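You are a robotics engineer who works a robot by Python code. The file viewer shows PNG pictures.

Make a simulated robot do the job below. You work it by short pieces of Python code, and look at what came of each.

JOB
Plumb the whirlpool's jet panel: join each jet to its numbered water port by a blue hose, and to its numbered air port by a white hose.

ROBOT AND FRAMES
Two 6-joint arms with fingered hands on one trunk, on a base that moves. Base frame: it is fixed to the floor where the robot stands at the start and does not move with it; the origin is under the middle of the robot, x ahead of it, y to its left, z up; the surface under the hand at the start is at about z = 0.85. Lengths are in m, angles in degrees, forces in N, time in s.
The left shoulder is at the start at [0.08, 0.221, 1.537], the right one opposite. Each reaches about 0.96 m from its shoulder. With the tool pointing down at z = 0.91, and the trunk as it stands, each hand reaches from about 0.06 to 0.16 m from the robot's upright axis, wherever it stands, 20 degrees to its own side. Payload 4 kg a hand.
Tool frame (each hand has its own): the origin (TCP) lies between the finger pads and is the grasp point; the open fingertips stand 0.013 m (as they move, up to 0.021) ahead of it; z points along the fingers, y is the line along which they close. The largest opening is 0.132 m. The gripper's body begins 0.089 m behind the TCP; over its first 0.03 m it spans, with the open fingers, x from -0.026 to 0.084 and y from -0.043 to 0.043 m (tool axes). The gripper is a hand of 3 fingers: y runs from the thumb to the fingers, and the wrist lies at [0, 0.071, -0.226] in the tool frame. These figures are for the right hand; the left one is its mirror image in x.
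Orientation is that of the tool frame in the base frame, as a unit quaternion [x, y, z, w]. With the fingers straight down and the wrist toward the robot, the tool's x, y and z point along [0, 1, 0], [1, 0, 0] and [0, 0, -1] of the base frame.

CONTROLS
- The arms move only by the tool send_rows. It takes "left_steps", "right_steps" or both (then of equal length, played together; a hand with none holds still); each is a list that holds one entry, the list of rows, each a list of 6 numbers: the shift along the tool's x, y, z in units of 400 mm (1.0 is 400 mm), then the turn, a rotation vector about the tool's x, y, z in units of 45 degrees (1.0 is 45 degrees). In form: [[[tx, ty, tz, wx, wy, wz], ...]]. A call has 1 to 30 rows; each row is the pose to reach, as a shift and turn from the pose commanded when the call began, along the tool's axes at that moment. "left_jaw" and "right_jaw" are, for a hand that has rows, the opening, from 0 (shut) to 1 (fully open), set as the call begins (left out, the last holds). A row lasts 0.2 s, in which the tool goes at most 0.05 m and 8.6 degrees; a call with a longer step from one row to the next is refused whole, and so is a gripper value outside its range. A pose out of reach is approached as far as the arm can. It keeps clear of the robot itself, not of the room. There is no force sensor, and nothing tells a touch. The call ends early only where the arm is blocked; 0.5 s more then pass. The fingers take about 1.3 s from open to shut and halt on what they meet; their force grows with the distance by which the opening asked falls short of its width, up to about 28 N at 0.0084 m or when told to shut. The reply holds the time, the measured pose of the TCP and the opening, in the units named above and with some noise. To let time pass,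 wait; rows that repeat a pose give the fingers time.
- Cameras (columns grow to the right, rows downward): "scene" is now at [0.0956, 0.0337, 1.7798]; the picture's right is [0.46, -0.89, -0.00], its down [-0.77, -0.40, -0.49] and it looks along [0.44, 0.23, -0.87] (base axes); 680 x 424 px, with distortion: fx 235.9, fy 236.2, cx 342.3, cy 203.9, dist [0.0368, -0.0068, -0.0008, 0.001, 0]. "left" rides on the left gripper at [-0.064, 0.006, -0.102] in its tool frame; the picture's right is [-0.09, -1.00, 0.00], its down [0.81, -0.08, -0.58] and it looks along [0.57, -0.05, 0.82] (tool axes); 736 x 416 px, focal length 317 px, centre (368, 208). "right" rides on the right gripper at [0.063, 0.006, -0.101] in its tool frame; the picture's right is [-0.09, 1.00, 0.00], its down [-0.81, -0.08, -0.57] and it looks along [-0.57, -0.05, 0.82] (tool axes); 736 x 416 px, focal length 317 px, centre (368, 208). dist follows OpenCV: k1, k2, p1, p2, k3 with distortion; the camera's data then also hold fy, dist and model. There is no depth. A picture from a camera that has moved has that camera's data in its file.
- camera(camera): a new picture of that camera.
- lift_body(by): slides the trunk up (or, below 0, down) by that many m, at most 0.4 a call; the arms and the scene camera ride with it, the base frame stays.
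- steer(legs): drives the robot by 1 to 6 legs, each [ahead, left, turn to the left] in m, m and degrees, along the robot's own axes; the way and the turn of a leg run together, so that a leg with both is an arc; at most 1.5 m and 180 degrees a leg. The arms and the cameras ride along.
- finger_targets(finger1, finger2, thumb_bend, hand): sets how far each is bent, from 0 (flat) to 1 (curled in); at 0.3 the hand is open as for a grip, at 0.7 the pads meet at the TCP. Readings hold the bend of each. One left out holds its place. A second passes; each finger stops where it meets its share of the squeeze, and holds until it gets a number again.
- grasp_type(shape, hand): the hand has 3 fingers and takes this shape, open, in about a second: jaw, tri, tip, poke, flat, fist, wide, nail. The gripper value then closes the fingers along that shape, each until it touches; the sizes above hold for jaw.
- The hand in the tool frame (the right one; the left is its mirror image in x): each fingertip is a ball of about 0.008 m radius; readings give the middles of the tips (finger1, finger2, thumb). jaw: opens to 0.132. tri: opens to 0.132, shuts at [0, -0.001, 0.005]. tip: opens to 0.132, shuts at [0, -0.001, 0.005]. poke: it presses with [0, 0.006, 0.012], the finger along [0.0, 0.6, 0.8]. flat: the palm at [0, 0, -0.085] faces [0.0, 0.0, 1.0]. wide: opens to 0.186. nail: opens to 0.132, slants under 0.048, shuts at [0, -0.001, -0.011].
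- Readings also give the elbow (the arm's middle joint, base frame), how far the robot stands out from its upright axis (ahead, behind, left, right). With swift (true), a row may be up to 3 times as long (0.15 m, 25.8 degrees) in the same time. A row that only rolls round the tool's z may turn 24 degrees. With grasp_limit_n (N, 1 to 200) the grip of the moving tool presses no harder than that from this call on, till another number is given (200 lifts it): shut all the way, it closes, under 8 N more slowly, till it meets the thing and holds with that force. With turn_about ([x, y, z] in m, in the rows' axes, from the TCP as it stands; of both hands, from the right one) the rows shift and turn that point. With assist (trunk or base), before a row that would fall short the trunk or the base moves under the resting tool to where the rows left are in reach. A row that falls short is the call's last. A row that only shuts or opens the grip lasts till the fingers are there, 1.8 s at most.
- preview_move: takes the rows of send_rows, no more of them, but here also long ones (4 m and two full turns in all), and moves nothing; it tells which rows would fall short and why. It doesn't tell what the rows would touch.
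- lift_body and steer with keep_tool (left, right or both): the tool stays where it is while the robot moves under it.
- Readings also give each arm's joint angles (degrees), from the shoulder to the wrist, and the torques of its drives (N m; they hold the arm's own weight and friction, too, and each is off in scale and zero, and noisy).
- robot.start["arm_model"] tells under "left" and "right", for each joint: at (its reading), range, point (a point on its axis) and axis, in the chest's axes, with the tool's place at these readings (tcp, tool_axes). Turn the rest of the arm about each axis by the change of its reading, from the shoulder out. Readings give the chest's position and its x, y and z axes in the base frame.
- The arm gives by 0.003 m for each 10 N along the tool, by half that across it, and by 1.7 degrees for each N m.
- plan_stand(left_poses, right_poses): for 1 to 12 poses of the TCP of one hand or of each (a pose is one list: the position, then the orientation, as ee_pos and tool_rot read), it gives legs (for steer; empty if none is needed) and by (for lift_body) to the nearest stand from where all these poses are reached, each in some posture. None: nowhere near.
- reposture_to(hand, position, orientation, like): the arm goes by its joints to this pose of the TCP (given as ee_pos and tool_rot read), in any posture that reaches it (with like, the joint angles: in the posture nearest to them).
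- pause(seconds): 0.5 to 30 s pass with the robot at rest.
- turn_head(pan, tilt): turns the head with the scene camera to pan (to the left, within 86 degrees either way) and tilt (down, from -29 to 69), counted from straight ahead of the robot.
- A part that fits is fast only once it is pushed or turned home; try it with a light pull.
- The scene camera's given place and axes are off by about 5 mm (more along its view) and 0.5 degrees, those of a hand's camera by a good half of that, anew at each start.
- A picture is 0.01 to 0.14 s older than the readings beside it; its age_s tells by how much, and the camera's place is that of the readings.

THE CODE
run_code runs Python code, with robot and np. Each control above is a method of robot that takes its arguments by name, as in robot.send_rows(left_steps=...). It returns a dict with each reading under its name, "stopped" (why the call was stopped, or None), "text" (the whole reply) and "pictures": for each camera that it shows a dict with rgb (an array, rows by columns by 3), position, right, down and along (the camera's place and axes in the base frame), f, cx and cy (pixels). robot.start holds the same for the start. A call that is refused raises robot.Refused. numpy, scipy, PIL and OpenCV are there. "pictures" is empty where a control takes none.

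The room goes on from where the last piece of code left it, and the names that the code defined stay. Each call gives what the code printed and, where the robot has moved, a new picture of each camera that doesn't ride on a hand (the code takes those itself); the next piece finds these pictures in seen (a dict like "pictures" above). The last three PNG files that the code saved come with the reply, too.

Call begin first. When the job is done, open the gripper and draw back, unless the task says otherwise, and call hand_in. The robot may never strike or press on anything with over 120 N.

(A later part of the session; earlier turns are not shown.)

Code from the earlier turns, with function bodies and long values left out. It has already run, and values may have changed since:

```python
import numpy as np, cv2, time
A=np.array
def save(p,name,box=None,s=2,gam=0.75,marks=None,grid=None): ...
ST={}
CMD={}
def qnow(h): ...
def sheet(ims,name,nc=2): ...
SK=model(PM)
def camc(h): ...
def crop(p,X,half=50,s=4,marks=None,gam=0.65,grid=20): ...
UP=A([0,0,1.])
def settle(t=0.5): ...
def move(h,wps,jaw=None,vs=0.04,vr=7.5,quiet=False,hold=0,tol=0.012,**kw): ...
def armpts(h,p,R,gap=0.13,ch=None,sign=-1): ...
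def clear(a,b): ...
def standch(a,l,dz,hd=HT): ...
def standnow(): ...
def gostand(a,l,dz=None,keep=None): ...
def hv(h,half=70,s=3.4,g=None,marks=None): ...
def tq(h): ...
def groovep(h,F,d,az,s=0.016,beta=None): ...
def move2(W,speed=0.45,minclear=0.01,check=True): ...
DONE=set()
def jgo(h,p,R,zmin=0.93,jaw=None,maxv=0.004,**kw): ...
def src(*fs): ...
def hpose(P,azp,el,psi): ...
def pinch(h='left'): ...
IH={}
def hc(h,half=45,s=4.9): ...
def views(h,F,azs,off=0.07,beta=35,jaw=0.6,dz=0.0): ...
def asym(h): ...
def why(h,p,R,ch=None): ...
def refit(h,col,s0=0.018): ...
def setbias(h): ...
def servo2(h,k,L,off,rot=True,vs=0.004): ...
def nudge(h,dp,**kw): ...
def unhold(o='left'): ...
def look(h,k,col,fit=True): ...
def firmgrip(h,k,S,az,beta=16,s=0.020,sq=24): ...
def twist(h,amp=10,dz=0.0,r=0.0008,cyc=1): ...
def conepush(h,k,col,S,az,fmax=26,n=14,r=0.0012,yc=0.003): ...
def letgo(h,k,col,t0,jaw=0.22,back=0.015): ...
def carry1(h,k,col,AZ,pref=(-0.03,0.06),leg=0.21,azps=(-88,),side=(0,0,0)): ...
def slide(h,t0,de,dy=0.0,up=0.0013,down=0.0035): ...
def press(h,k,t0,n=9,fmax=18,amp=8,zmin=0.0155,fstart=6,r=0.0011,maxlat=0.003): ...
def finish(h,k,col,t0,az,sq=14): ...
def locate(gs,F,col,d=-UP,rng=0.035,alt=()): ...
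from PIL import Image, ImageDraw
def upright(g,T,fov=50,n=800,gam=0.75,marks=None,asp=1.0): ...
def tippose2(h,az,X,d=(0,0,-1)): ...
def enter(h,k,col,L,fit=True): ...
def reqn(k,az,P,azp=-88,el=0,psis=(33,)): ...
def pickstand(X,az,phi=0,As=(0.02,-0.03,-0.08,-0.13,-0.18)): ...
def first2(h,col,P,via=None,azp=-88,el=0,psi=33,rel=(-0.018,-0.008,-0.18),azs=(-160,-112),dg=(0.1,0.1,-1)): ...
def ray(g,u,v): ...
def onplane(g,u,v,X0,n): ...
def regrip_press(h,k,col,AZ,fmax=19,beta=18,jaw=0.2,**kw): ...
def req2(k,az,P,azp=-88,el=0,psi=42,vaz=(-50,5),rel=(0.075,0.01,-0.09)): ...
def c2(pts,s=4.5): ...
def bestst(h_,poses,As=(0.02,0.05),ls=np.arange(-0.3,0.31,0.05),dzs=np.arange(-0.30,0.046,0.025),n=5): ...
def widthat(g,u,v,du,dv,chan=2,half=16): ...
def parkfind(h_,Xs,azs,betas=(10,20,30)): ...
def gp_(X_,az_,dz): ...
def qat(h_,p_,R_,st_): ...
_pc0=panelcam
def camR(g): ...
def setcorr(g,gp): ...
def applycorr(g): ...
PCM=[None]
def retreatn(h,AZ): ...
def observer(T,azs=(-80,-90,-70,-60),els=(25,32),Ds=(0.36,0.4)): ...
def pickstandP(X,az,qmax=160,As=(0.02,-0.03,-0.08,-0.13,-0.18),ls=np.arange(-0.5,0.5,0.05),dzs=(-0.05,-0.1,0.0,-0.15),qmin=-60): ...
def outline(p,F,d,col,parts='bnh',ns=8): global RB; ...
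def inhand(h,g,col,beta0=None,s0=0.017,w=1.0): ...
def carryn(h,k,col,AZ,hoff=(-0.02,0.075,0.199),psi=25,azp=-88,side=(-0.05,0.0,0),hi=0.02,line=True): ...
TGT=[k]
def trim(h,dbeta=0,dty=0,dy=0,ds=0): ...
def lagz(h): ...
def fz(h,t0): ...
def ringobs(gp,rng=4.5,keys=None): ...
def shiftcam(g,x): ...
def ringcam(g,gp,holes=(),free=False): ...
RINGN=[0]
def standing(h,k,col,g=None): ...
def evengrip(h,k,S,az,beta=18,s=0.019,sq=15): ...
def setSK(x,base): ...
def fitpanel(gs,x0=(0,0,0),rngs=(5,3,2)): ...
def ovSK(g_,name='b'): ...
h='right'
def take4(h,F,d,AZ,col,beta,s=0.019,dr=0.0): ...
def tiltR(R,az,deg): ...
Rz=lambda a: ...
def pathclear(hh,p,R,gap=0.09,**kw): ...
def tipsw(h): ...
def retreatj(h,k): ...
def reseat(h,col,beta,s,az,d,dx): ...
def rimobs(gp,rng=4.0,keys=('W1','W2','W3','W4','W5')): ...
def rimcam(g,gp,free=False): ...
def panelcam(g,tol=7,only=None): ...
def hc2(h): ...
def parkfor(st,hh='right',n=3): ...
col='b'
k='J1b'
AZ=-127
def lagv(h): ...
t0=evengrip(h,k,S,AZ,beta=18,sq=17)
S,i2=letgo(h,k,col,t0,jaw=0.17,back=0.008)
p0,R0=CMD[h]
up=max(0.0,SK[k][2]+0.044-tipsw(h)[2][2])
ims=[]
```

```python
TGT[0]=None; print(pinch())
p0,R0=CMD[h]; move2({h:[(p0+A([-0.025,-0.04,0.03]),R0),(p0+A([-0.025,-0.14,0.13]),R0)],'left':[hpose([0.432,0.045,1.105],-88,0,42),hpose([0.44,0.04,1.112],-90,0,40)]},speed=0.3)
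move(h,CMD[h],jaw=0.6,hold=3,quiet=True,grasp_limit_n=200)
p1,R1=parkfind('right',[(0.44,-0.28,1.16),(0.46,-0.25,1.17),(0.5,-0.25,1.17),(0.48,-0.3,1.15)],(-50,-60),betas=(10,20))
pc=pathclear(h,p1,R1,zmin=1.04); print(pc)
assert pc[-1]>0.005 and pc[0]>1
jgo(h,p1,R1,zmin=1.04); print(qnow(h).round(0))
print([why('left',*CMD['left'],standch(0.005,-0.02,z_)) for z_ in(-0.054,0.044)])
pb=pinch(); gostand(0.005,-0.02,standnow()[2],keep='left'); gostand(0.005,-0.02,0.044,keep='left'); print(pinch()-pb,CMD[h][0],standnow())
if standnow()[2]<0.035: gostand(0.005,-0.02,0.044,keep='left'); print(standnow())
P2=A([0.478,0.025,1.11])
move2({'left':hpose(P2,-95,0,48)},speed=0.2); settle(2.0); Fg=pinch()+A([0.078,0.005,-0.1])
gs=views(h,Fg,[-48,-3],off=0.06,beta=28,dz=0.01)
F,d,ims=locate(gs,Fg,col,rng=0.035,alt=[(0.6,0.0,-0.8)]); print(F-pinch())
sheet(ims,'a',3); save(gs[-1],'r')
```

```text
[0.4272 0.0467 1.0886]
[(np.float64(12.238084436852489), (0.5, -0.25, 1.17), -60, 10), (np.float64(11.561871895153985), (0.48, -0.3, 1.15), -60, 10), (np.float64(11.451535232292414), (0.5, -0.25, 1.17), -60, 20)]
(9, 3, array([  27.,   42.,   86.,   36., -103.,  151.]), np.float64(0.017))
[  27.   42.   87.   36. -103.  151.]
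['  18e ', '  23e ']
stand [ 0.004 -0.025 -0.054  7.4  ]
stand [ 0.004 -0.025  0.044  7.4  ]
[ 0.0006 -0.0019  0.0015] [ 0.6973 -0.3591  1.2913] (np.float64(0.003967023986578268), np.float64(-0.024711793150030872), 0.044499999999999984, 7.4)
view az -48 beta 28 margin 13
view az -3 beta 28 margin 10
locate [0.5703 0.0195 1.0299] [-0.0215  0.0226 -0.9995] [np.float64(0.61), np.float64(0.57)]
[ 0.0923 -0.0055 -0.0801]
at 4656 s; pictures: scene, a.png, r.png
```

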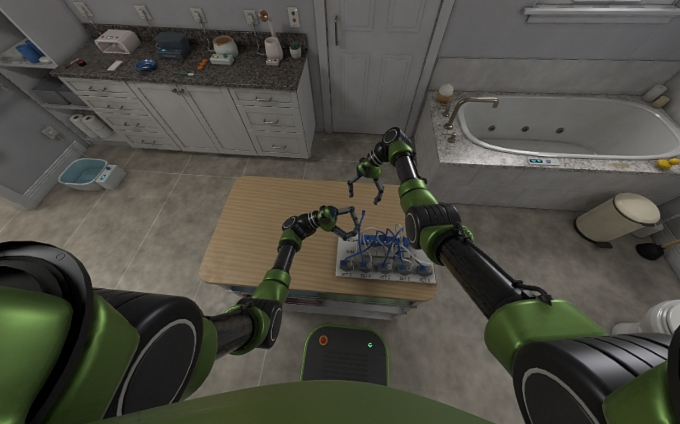

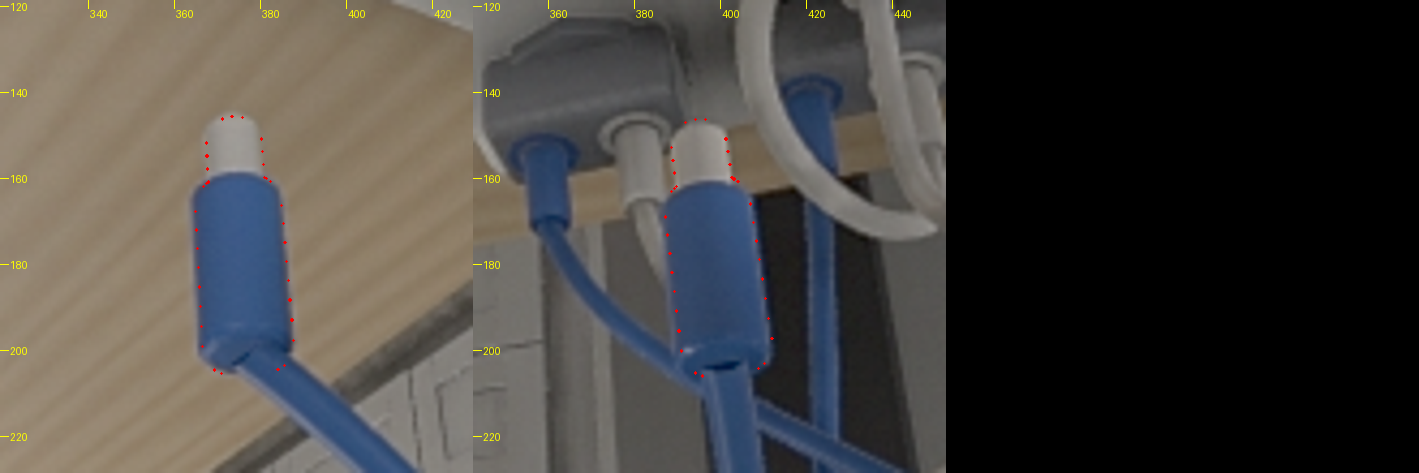

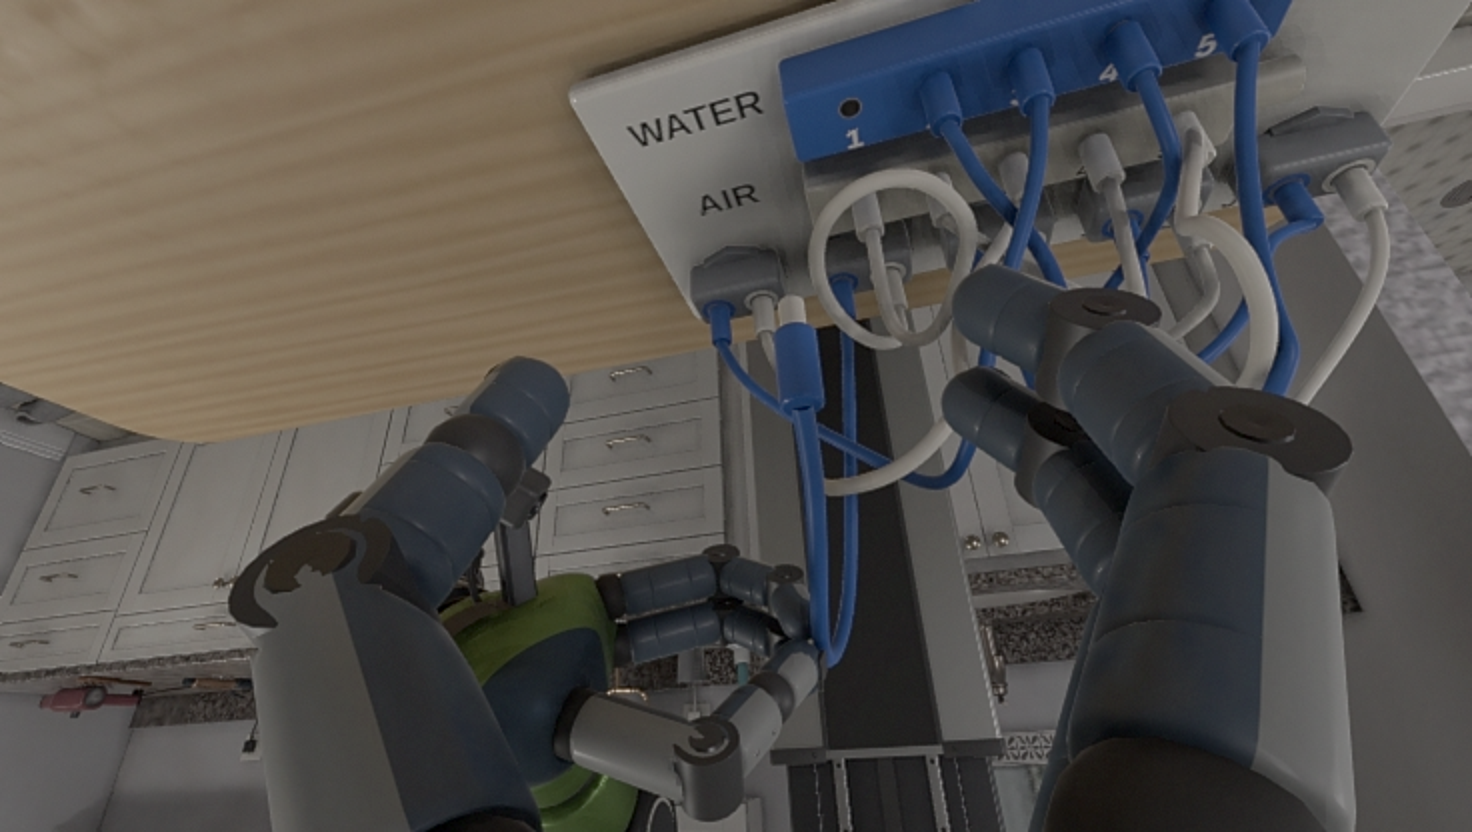

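```python
pr=groovep(h,F,d,0,beta=27); print(why(h,*pr),clear(armpts('left',*CMD['left'],0.0),armpts(h,*pr,0.04)))
ims=take4(h,F,d,0,col,27,s=0.0195,dr=-0.0008); sheet([i.resize((440,440)) for i in ims],'a',3); print(asym(h),IH[h])
```

```text
176  0.049275725136585034
take: shift [ 1.5  1.8 -0.2] depth diff -4.1 sc 0.60
seat: s 18.1 y -2.0 beta 29 sc 0.52
seat: s 18.5 y -2.1 beta 30 sc 0.52
[[0.0117, 0.0091, 0.006], [-0.0117, 0.0074, 0.0048], [0.0004, -0.0121, 0.0034]] asym 1.7
inhand Ft [ 6.4  1.  22.9] beta 19.3 s 19.6 sc 0.48
0.0017000000000000001 (array([0.0064, 0.001 , 0.0229]), array([ 0.3296, -0.0409,  0.9432]))
at 4670 s; pictures: scene, a.png
```

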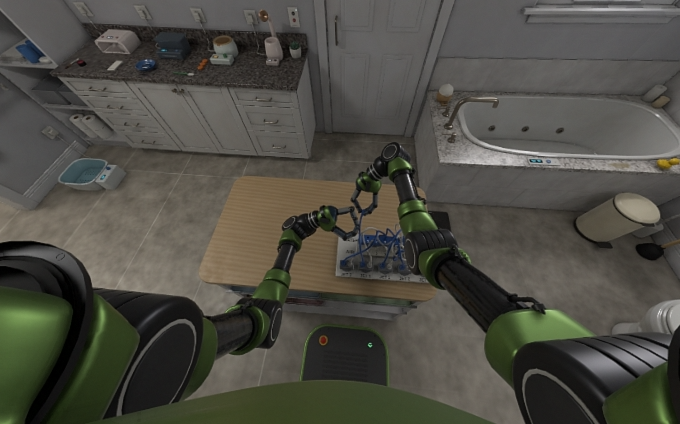

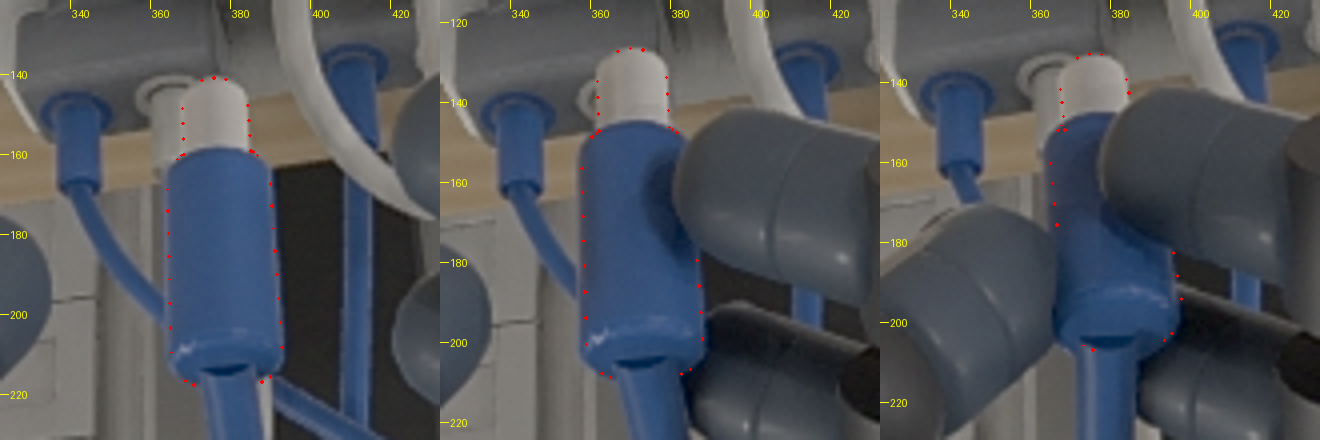

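```python
move(h,CMD[h],jaw=0,hold=2,grasp_limit_n=10,quiet=True); settle(); print(asym(h))
im=unhold(); i2=refit(h,col); print('asym',asym(h))
k='W1'; TGT[0]=k; AZ=0; print(SK[k])
WP=[(0,(0.595,0.005,0.99),(0,0,-1)),(0,(0.60,-0.01,0.945),(0,0,-1)),(0,(0.58,-0.014,0.918),(0,0,-1)),(AZ,SK[k]+UP*0.013,(0,0,-1))]
print([why(h,*tippose2(h,*w_)) for w_ in WP])
move2({h:[tippose2(h,*w_) for w_ in WP[:1]]},speed=0.25)
T=A([0.53,-0.01,0.97]); gl=observer(T,azs=(-90,-80,-100,-70),Ds=(0.40,0.44)); U=[i2.resize((600,600)),upright(gl,T,45,600)]
U.append(refit(h,col).resize((600,600))); print(asym(h)); sheet(U,'a',3); save(camc(h),'r'); print([why(h,*tippose2(h,*w_)) for w_ in WP])
```

```text
0.0006999999999999992
inhand Ft [ 6.3  1.  22.2] beta 18.9 s 18.9 sc 0.43
asym 0.0006999999999999992
[ 0.5379 -0.0156  0.8966]
['  226 ', '  12r ', '  12r ', '  286 ']
[(-90, 25, 0.44, -135, 29, np.float64(0.188)), (-90, 25, 0.4, -135, 26, np.float64(0.149))]
inhand Ft [ 6.4  0.7 21.9] beta 19.8 s 18.5 sc 0.47
0.0020999999999999994
['  226 ', '   8r ', '   9r ', '  26r ']
at 4690 s; pictures: scene, a.png, r.png
```

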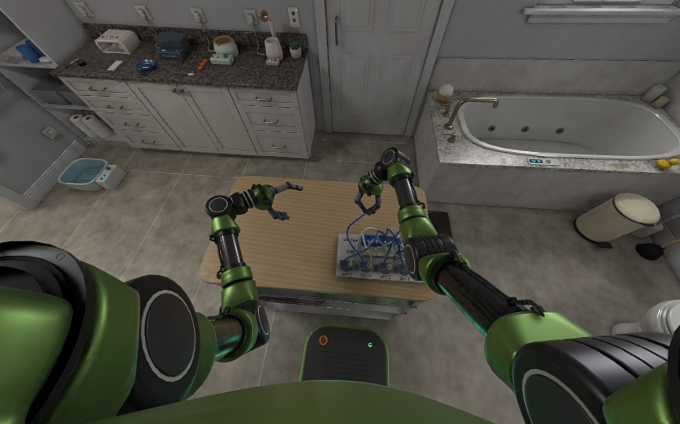

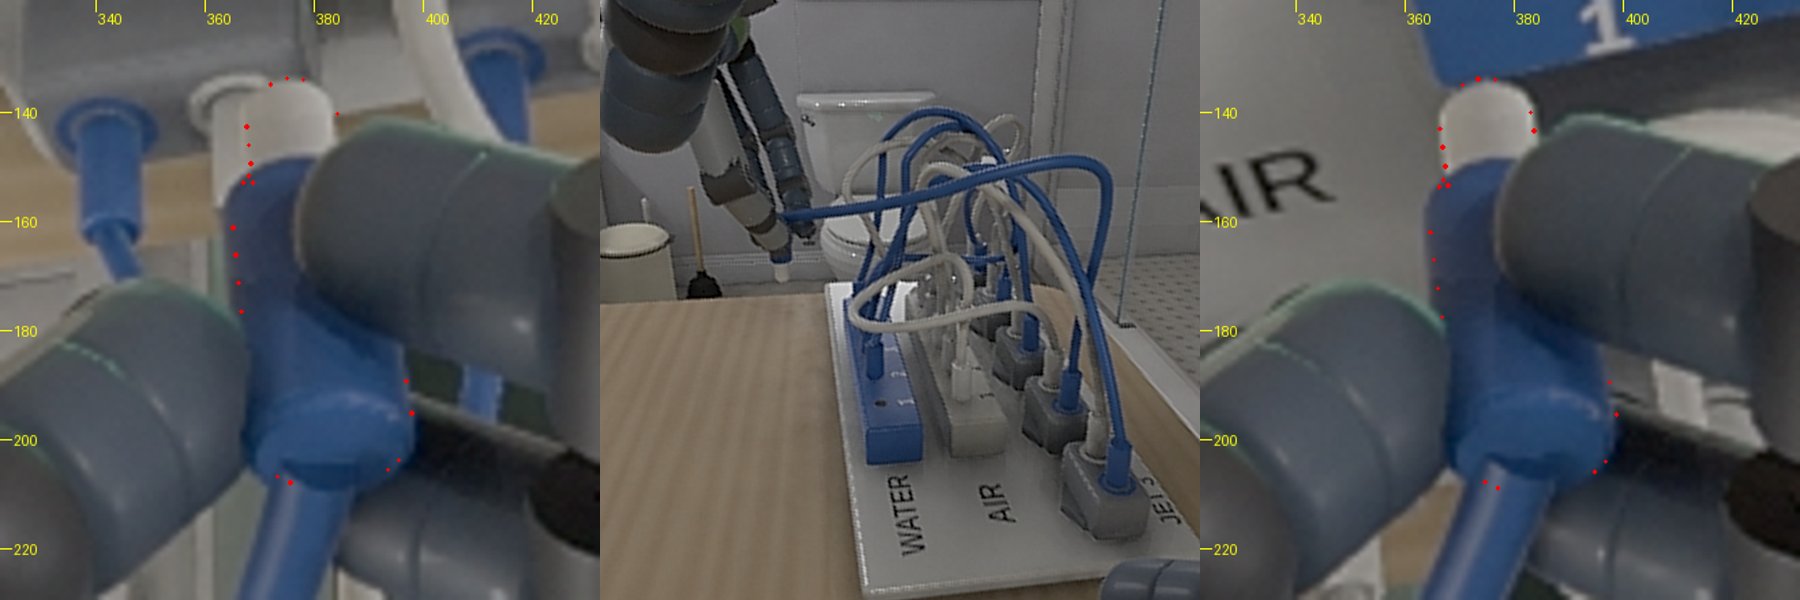

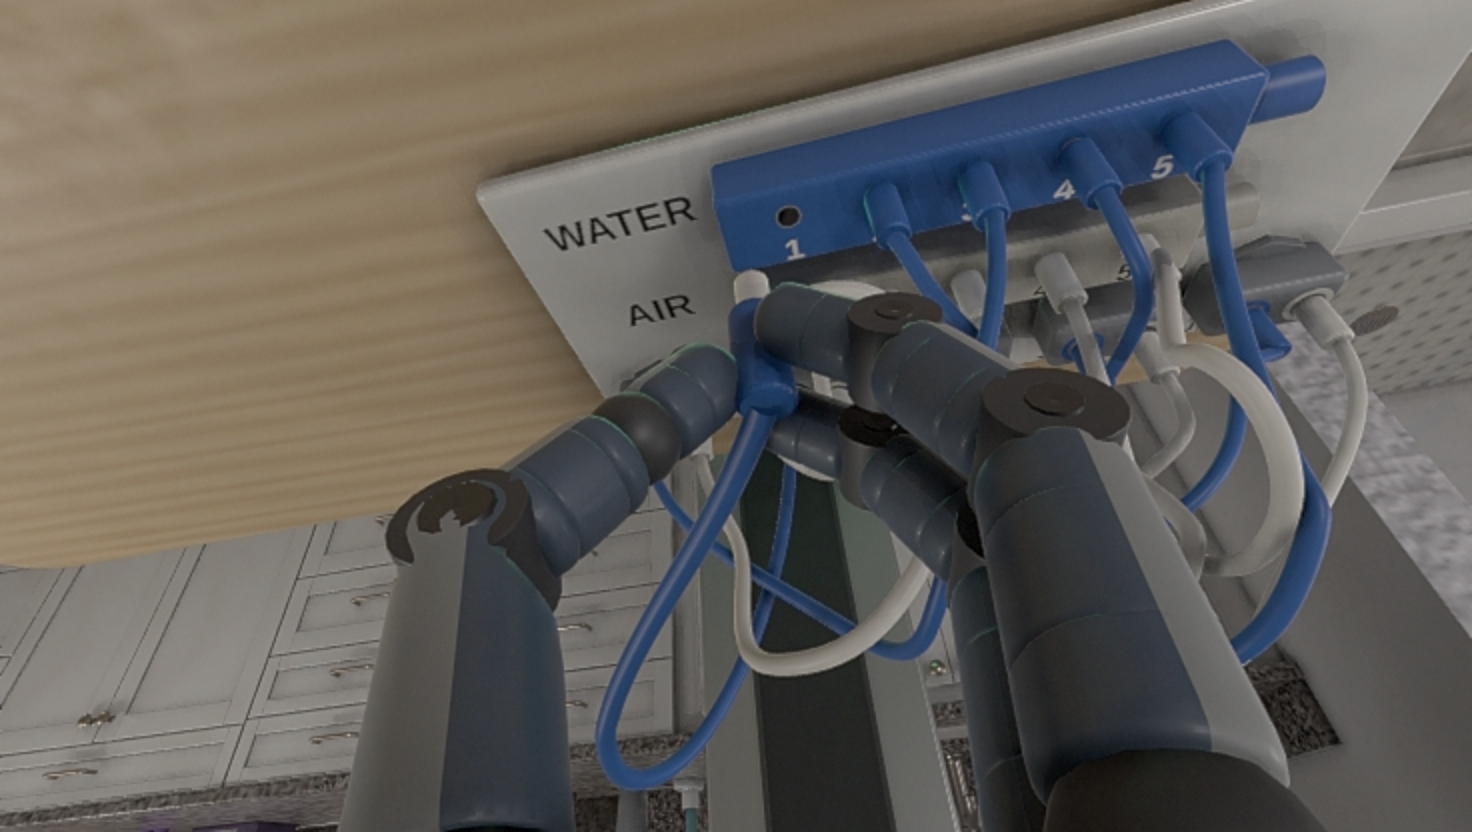

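```python
U=[]
WP=[(-3,(0.595,-0.01,0.945),(0.05,0,-1)),(-3,(0.578,-0.014,0.918),(0.03,0,-1))]
move2({h:[tippose2(h,*w_) for w_ in WP]},speed=0.2); settle(0.5); U.append(upright(camc('left'),T,45,600))
U.append(refit(h,col).resize((600,600))); print(asym(h))
move2({h:[tippose2(h,AZ,SK[k]+UP*0.011)]},speed=0.15); settle(0.5); U.append(upright(camc('left'),T,45,600))
PCM[0]=None; g=camc(h); gp,o,e=_pc0(g,15,None); gr,n,info=rimcam(g,gp); print(n,info,(A(gr['position'])-A(g['position']))*1000); setcorr(g,gr)
setbias(h); L=look(h,k,col); U.append(L['im'].resize((600,600))); sheet(U,'a',2); save(camc(h),'r'); print(asym(h),lagv(h))
```

```text
inhand Ft [ 5.7  0.4 22.4] beta 16.6 s 18.8 sc 0.46
0.0019000000000000006
30 {'W1': 30, 'rms': 0.23} [-1.6009 -1.3171  0.1012]
W1 n=1 tip [-1.3 -0.1 14.2] tilt [ 0.  -0.2] beta 16.6 Ft [ 5.7  0.4 22.4] sc 0.46
0.003400000000000001 [ 0.8  2.  -0.6]
at 4696 s; pictures: scene, a.png, r.png
```

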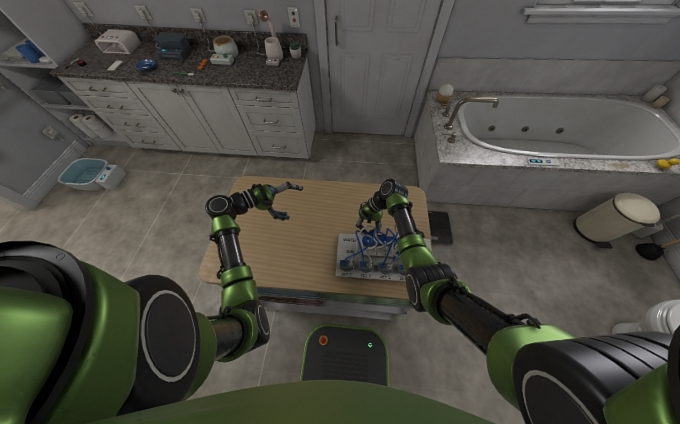

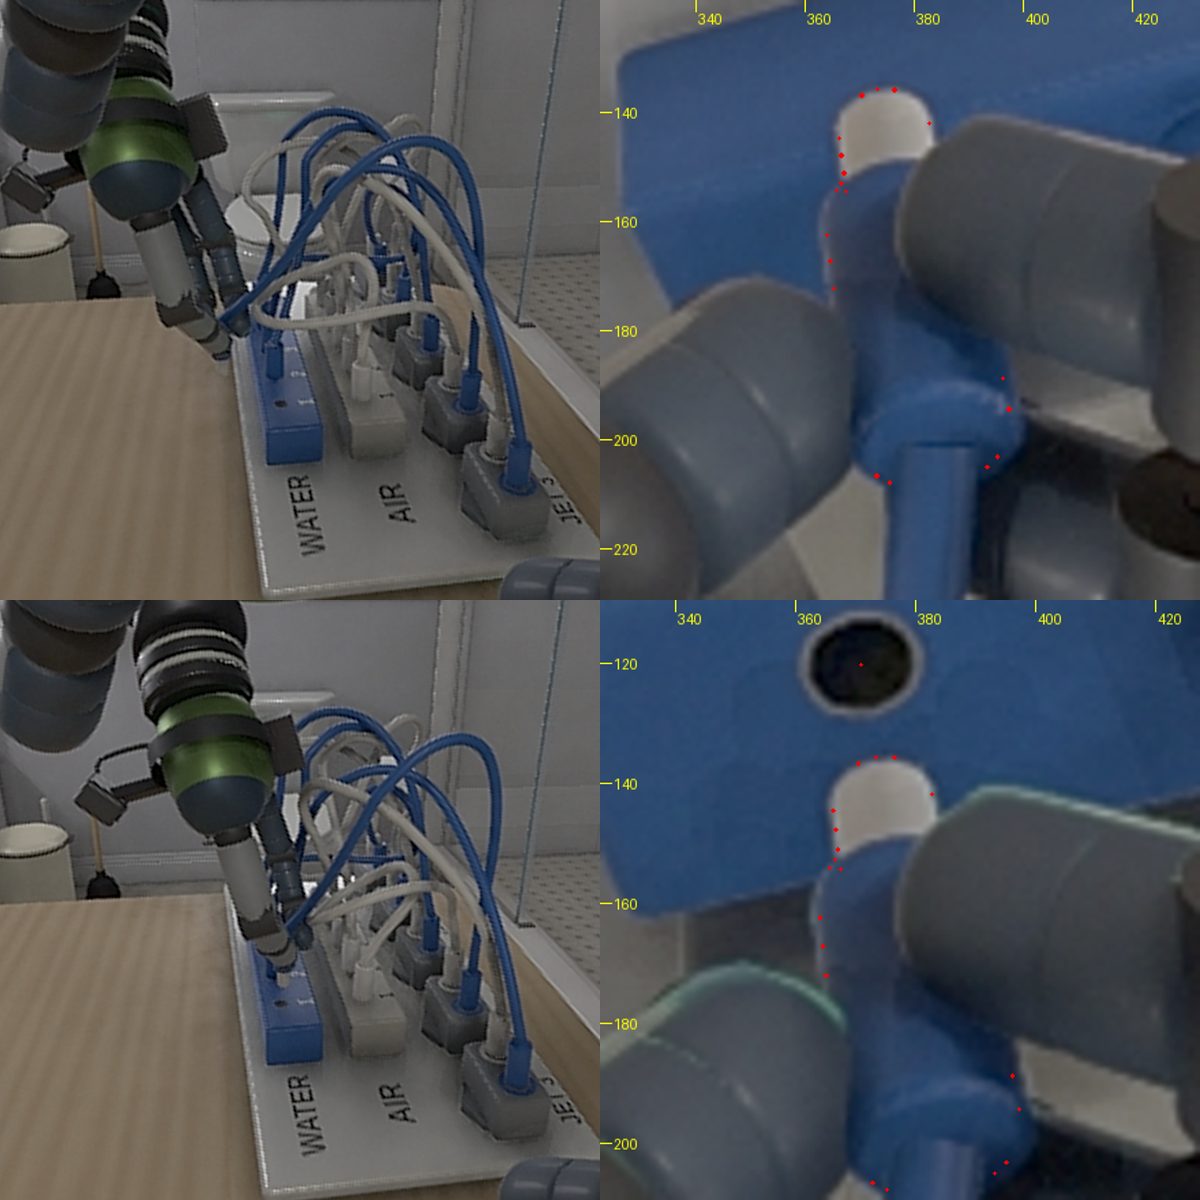

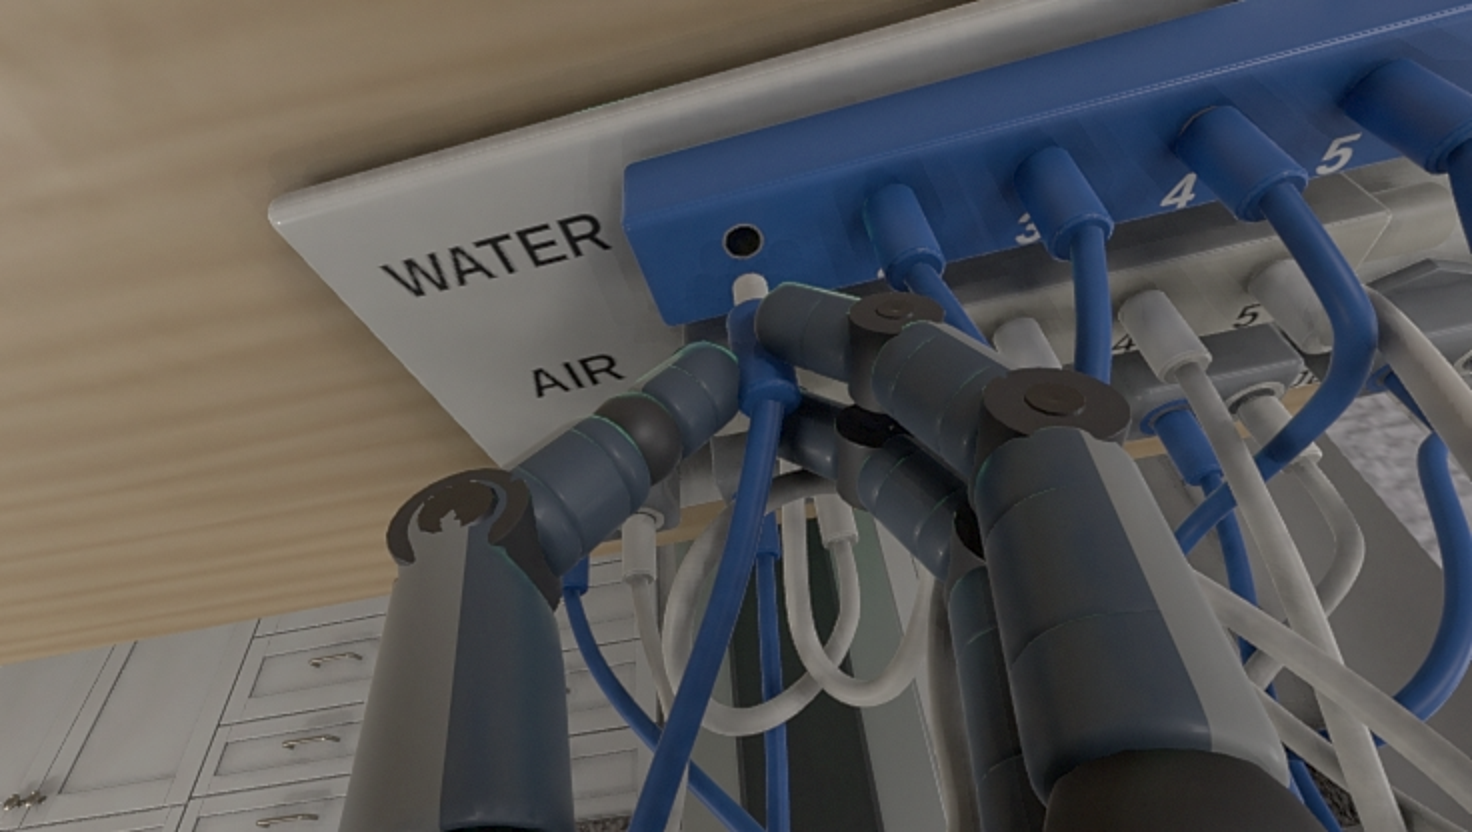

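```python
servo2(h,k,L,UP*0.007); L=look(h,k,col,fit=False); print(RINGN)
servo2(h,k,L,UP*0.003,rot=False,vs=0.002); L=look(h,k,col,fit=False); gl=camc('left')
sheet([L['im'].resize((600,600)),upright(gl,SK[k]+UP*0.008,9,600)],'a',2); print(asym(h),RINGN)
```

```text
W1 n=1 tip [-0.1 -0.8  7.2] tilt [ 0.1 -0.3] beta 16.6 Ft [ 5.7  0.4 22.4] sc 0.00
[46]
W1 n=0* tip [-0.  -0.1  2.9] tilt [ 0.  -0.1] beta 16.6 Ft [ 5.7  0.4 22.4] sc 0.00
0.003400000000000001 [40]
at 4699 s; pictures: scene, a.png
```

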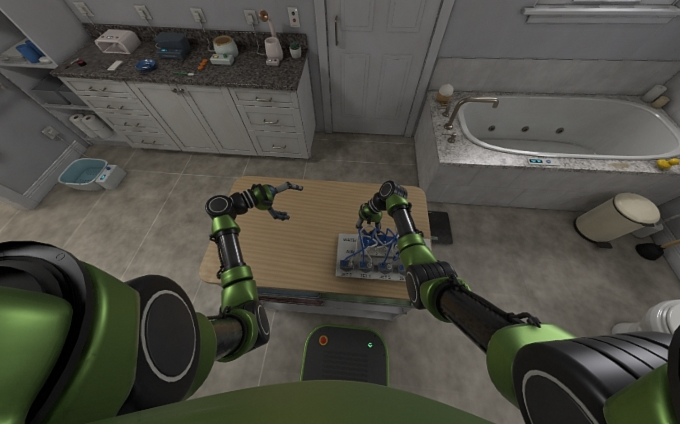

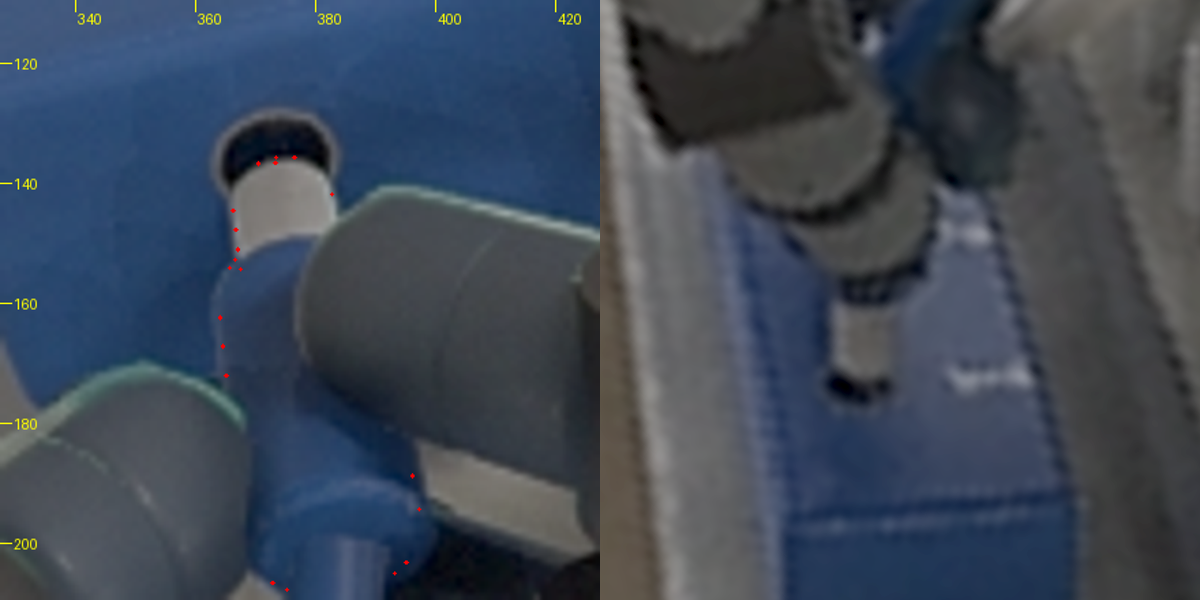

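```python
ims=[]; t0=tq(h); fs=[]
for i in range(4):
    nudge(h,[0.0004*(i==0),0,-0.0018],vs=0.002,quiet=True); settle(); fs.append(fz(h,t0)); ims.append(hc(h,35,4.7))
    if fs[-1]>4.5: break
print(np.round(fs,1),asym(h)); sheet([i.resize((330,330)) for i in ims+[upright(camc('left'),SK[k]+UP*0.008,9,330)]],'a',5)
```

```text
[-0.1 -0.9  2.3  3.2] 0.005200000000000001
at 4703 s; pictures: scene, a.png
```

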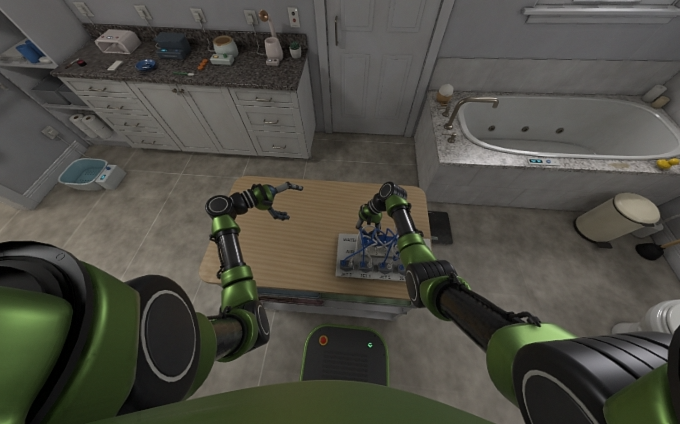

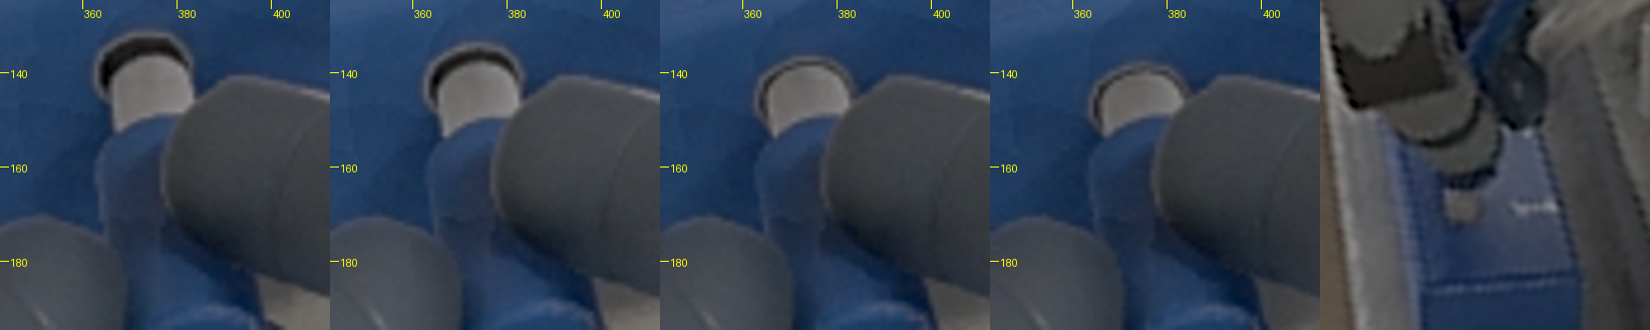

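```python
ims=press(h,k,t0,n=2,fmax=8,fstart=2,amp=5); print(asym(h))
move(h,CMD[h],jaw=0,hold=3,grasp_limit_n=14,quiet=True); settle(); print(asym(h))
ims+=press(h,k,t0,n=6,fmax=19,amp=6,zmin=0.0175); S,i2=letgo(h,k,col,t0,jaw=0.17); sheet([i.resize((330,330)) for i in ims[-4:]+i2+[crop(S['gp'],SK[k]+UP*0.008,30,7.3),upright(camc('left'),SK[k]+UP*0.012,9,330)]],'a',4); save(S['gp'],'r')
```

```text
3(1,-1)z26 5(1,1)z24 [[0.0121, 0.0089, 0.0057], [-0.0121, 0.0052, 0.0041], [0.0003, -0.0097, 0.0029]]
0.0037
0.0037999999999999996
9(2,-1)z24 14(2,-1)z22 16(1,-1)z20 19(-0,-1)z21 20(-2,-1)z18 [[0.012, 0.009, 0.0048], [-0.0122, 0.0032, 0.0023], [0.0003, -0.0072, 0.0018]]
standing W1 n=0 r=22 gap 4.7 mm tilt [-1.   0.9] off [0.4 0.2] sc 0.40
at 4730 s; pictures: scene, a.png, r.png
```

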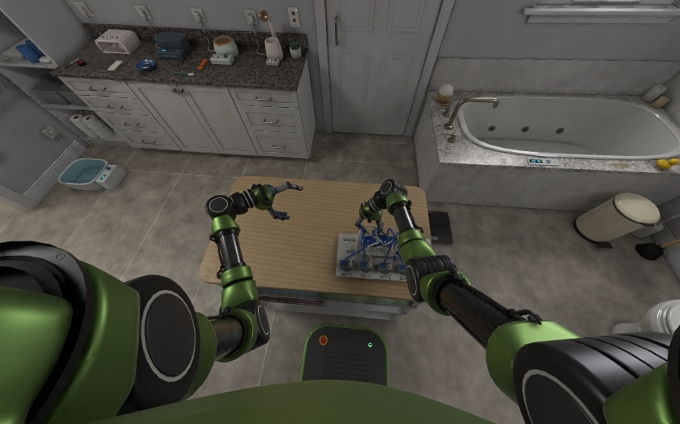

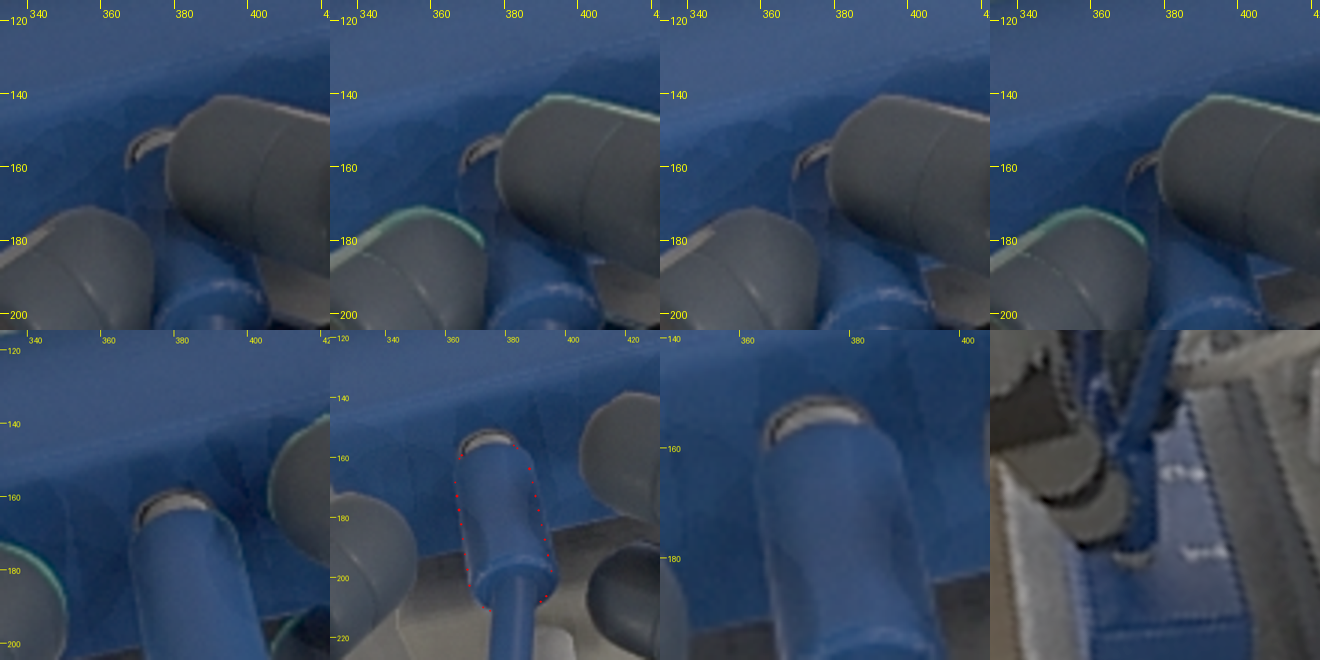

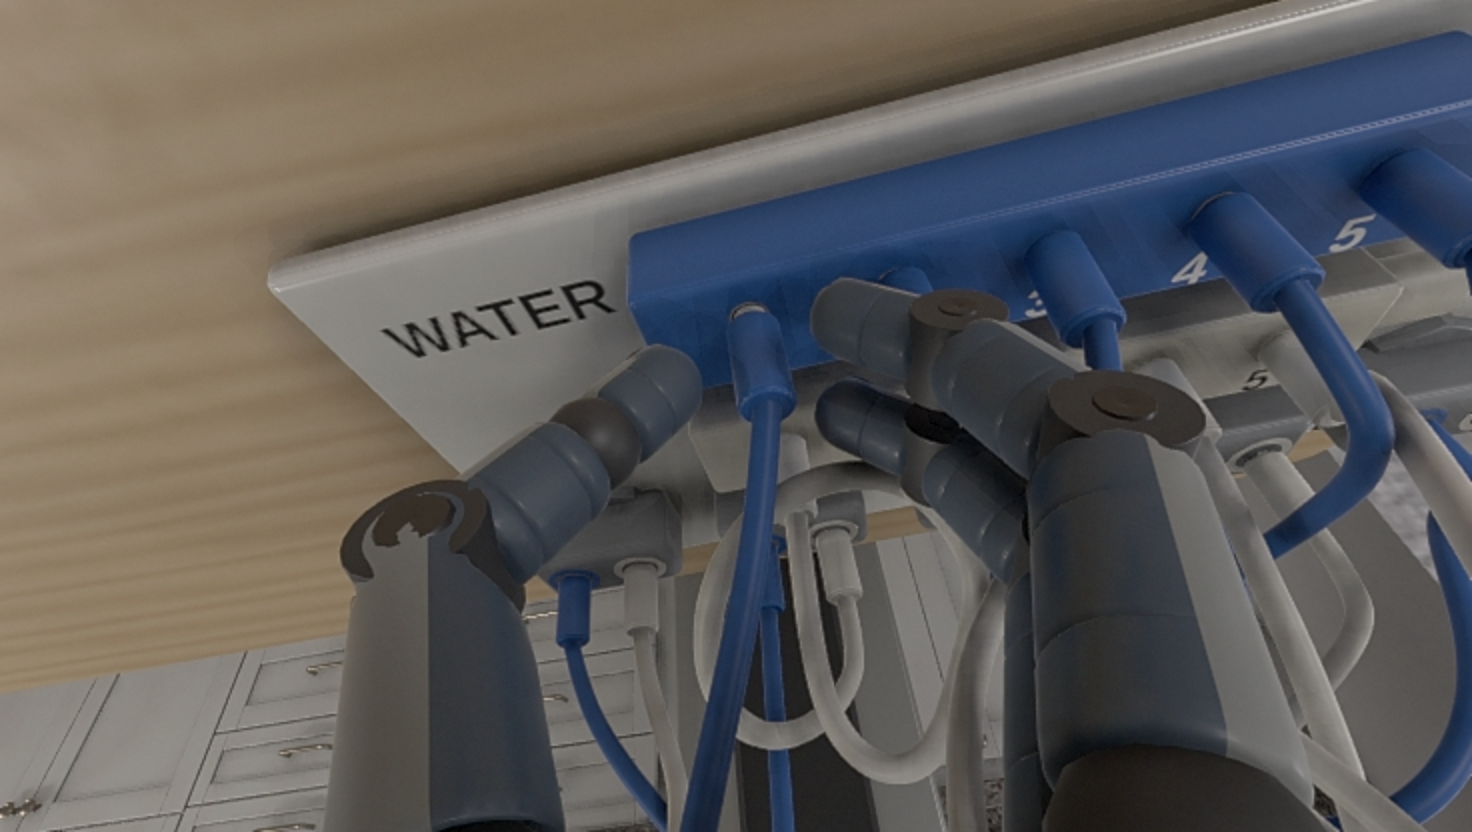

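```python
S,ims=conepush(h,k,col,S,AZ,fmax=25,n=12); sheet([i.resize((330,330)) for i in ims]+[upright(camc('left'),SK[k]+UP*0.015,12,330)],'a',4)
```

```text
0 [[0.0121, 0.0071, 0.0061], [-0.0115, 0.0098, 0.0058], [-0.0002, -0.0105, 0.0051]]
2(-1,-1)z42 2(-2,-1)z40 3(-1,-2)z37 6(-1,-1)z36 8(1,-1)z35 9(-1,-2)z33 2(-2,-2)z27 7(-3,-3)z26 [[0.0118, 0.0123, 0.0074], [-0.012, 0.0115, 0.0055], [0.0001, -0.0065, 0.0029]]
standing W1 n=0 r=0 gap 3.6 mm tilt [1.5 2.7] off [0.4 0. ] sc 0.33
at 4752 s; pictures: scene, a.png
```

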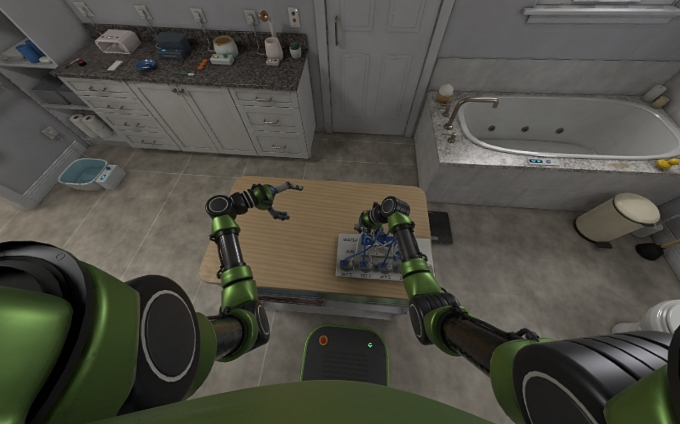

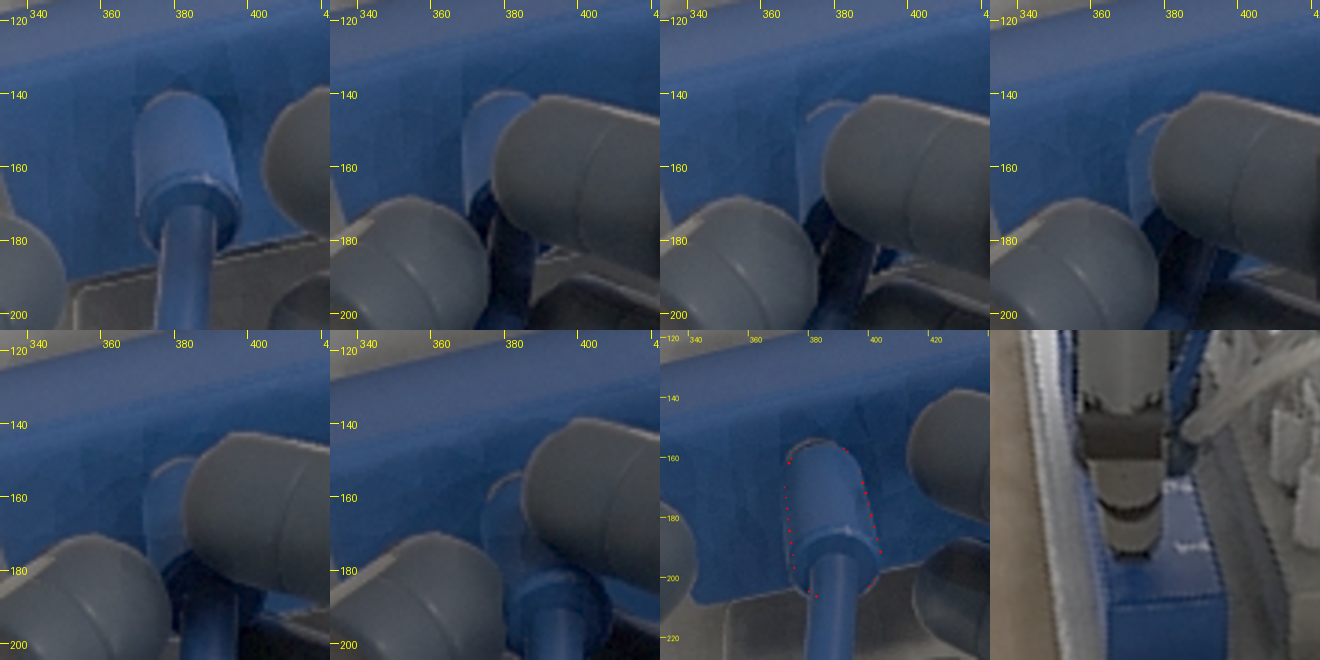

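```python
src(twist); S['gap']=4.3
t0=evengrip(h,k,S,AZ,beta=22,sq=18); ims=press(h,k,t0,fmax=21,amp=8,n=8,fstart=3,r=0.0015)[-4:]
S,i2=letgo(h,k,col,t0,jaw=0.17); ims+=i2+[crop(S['gp'],SK[k]+UP*0.008,30,7.3),upright(camc('left'),SK[k]+UP*0.012,9,330)]
sheet([i.resize((330,330)) for i in ims],'a',4)
```

```text
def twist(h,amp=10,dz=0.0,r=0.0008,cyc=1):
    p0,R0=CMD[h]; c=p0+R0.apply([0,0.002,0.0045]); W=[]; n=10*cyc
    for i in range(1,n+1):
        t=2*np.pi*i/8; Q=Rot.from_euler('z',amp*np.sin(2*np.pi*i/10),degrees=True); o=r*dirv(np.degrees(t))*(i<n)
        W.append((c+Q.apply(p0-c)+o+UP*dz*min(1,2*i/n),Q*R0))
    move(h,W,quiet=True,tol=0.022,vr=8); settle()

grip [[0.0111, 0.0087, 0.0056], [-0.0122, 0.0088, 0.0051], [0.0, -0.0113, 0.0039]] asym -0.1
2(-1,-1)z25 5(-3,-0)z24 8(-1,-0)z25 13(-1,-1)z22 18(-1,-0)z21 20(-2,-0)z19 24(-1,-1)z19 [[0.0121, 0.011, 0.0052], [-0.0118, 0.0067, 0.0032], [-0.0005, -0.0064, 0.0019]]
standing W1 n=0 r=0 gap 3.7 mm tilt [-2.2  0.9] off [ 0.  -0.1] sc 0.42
at 4784 s; pictures: scene, a.png
```

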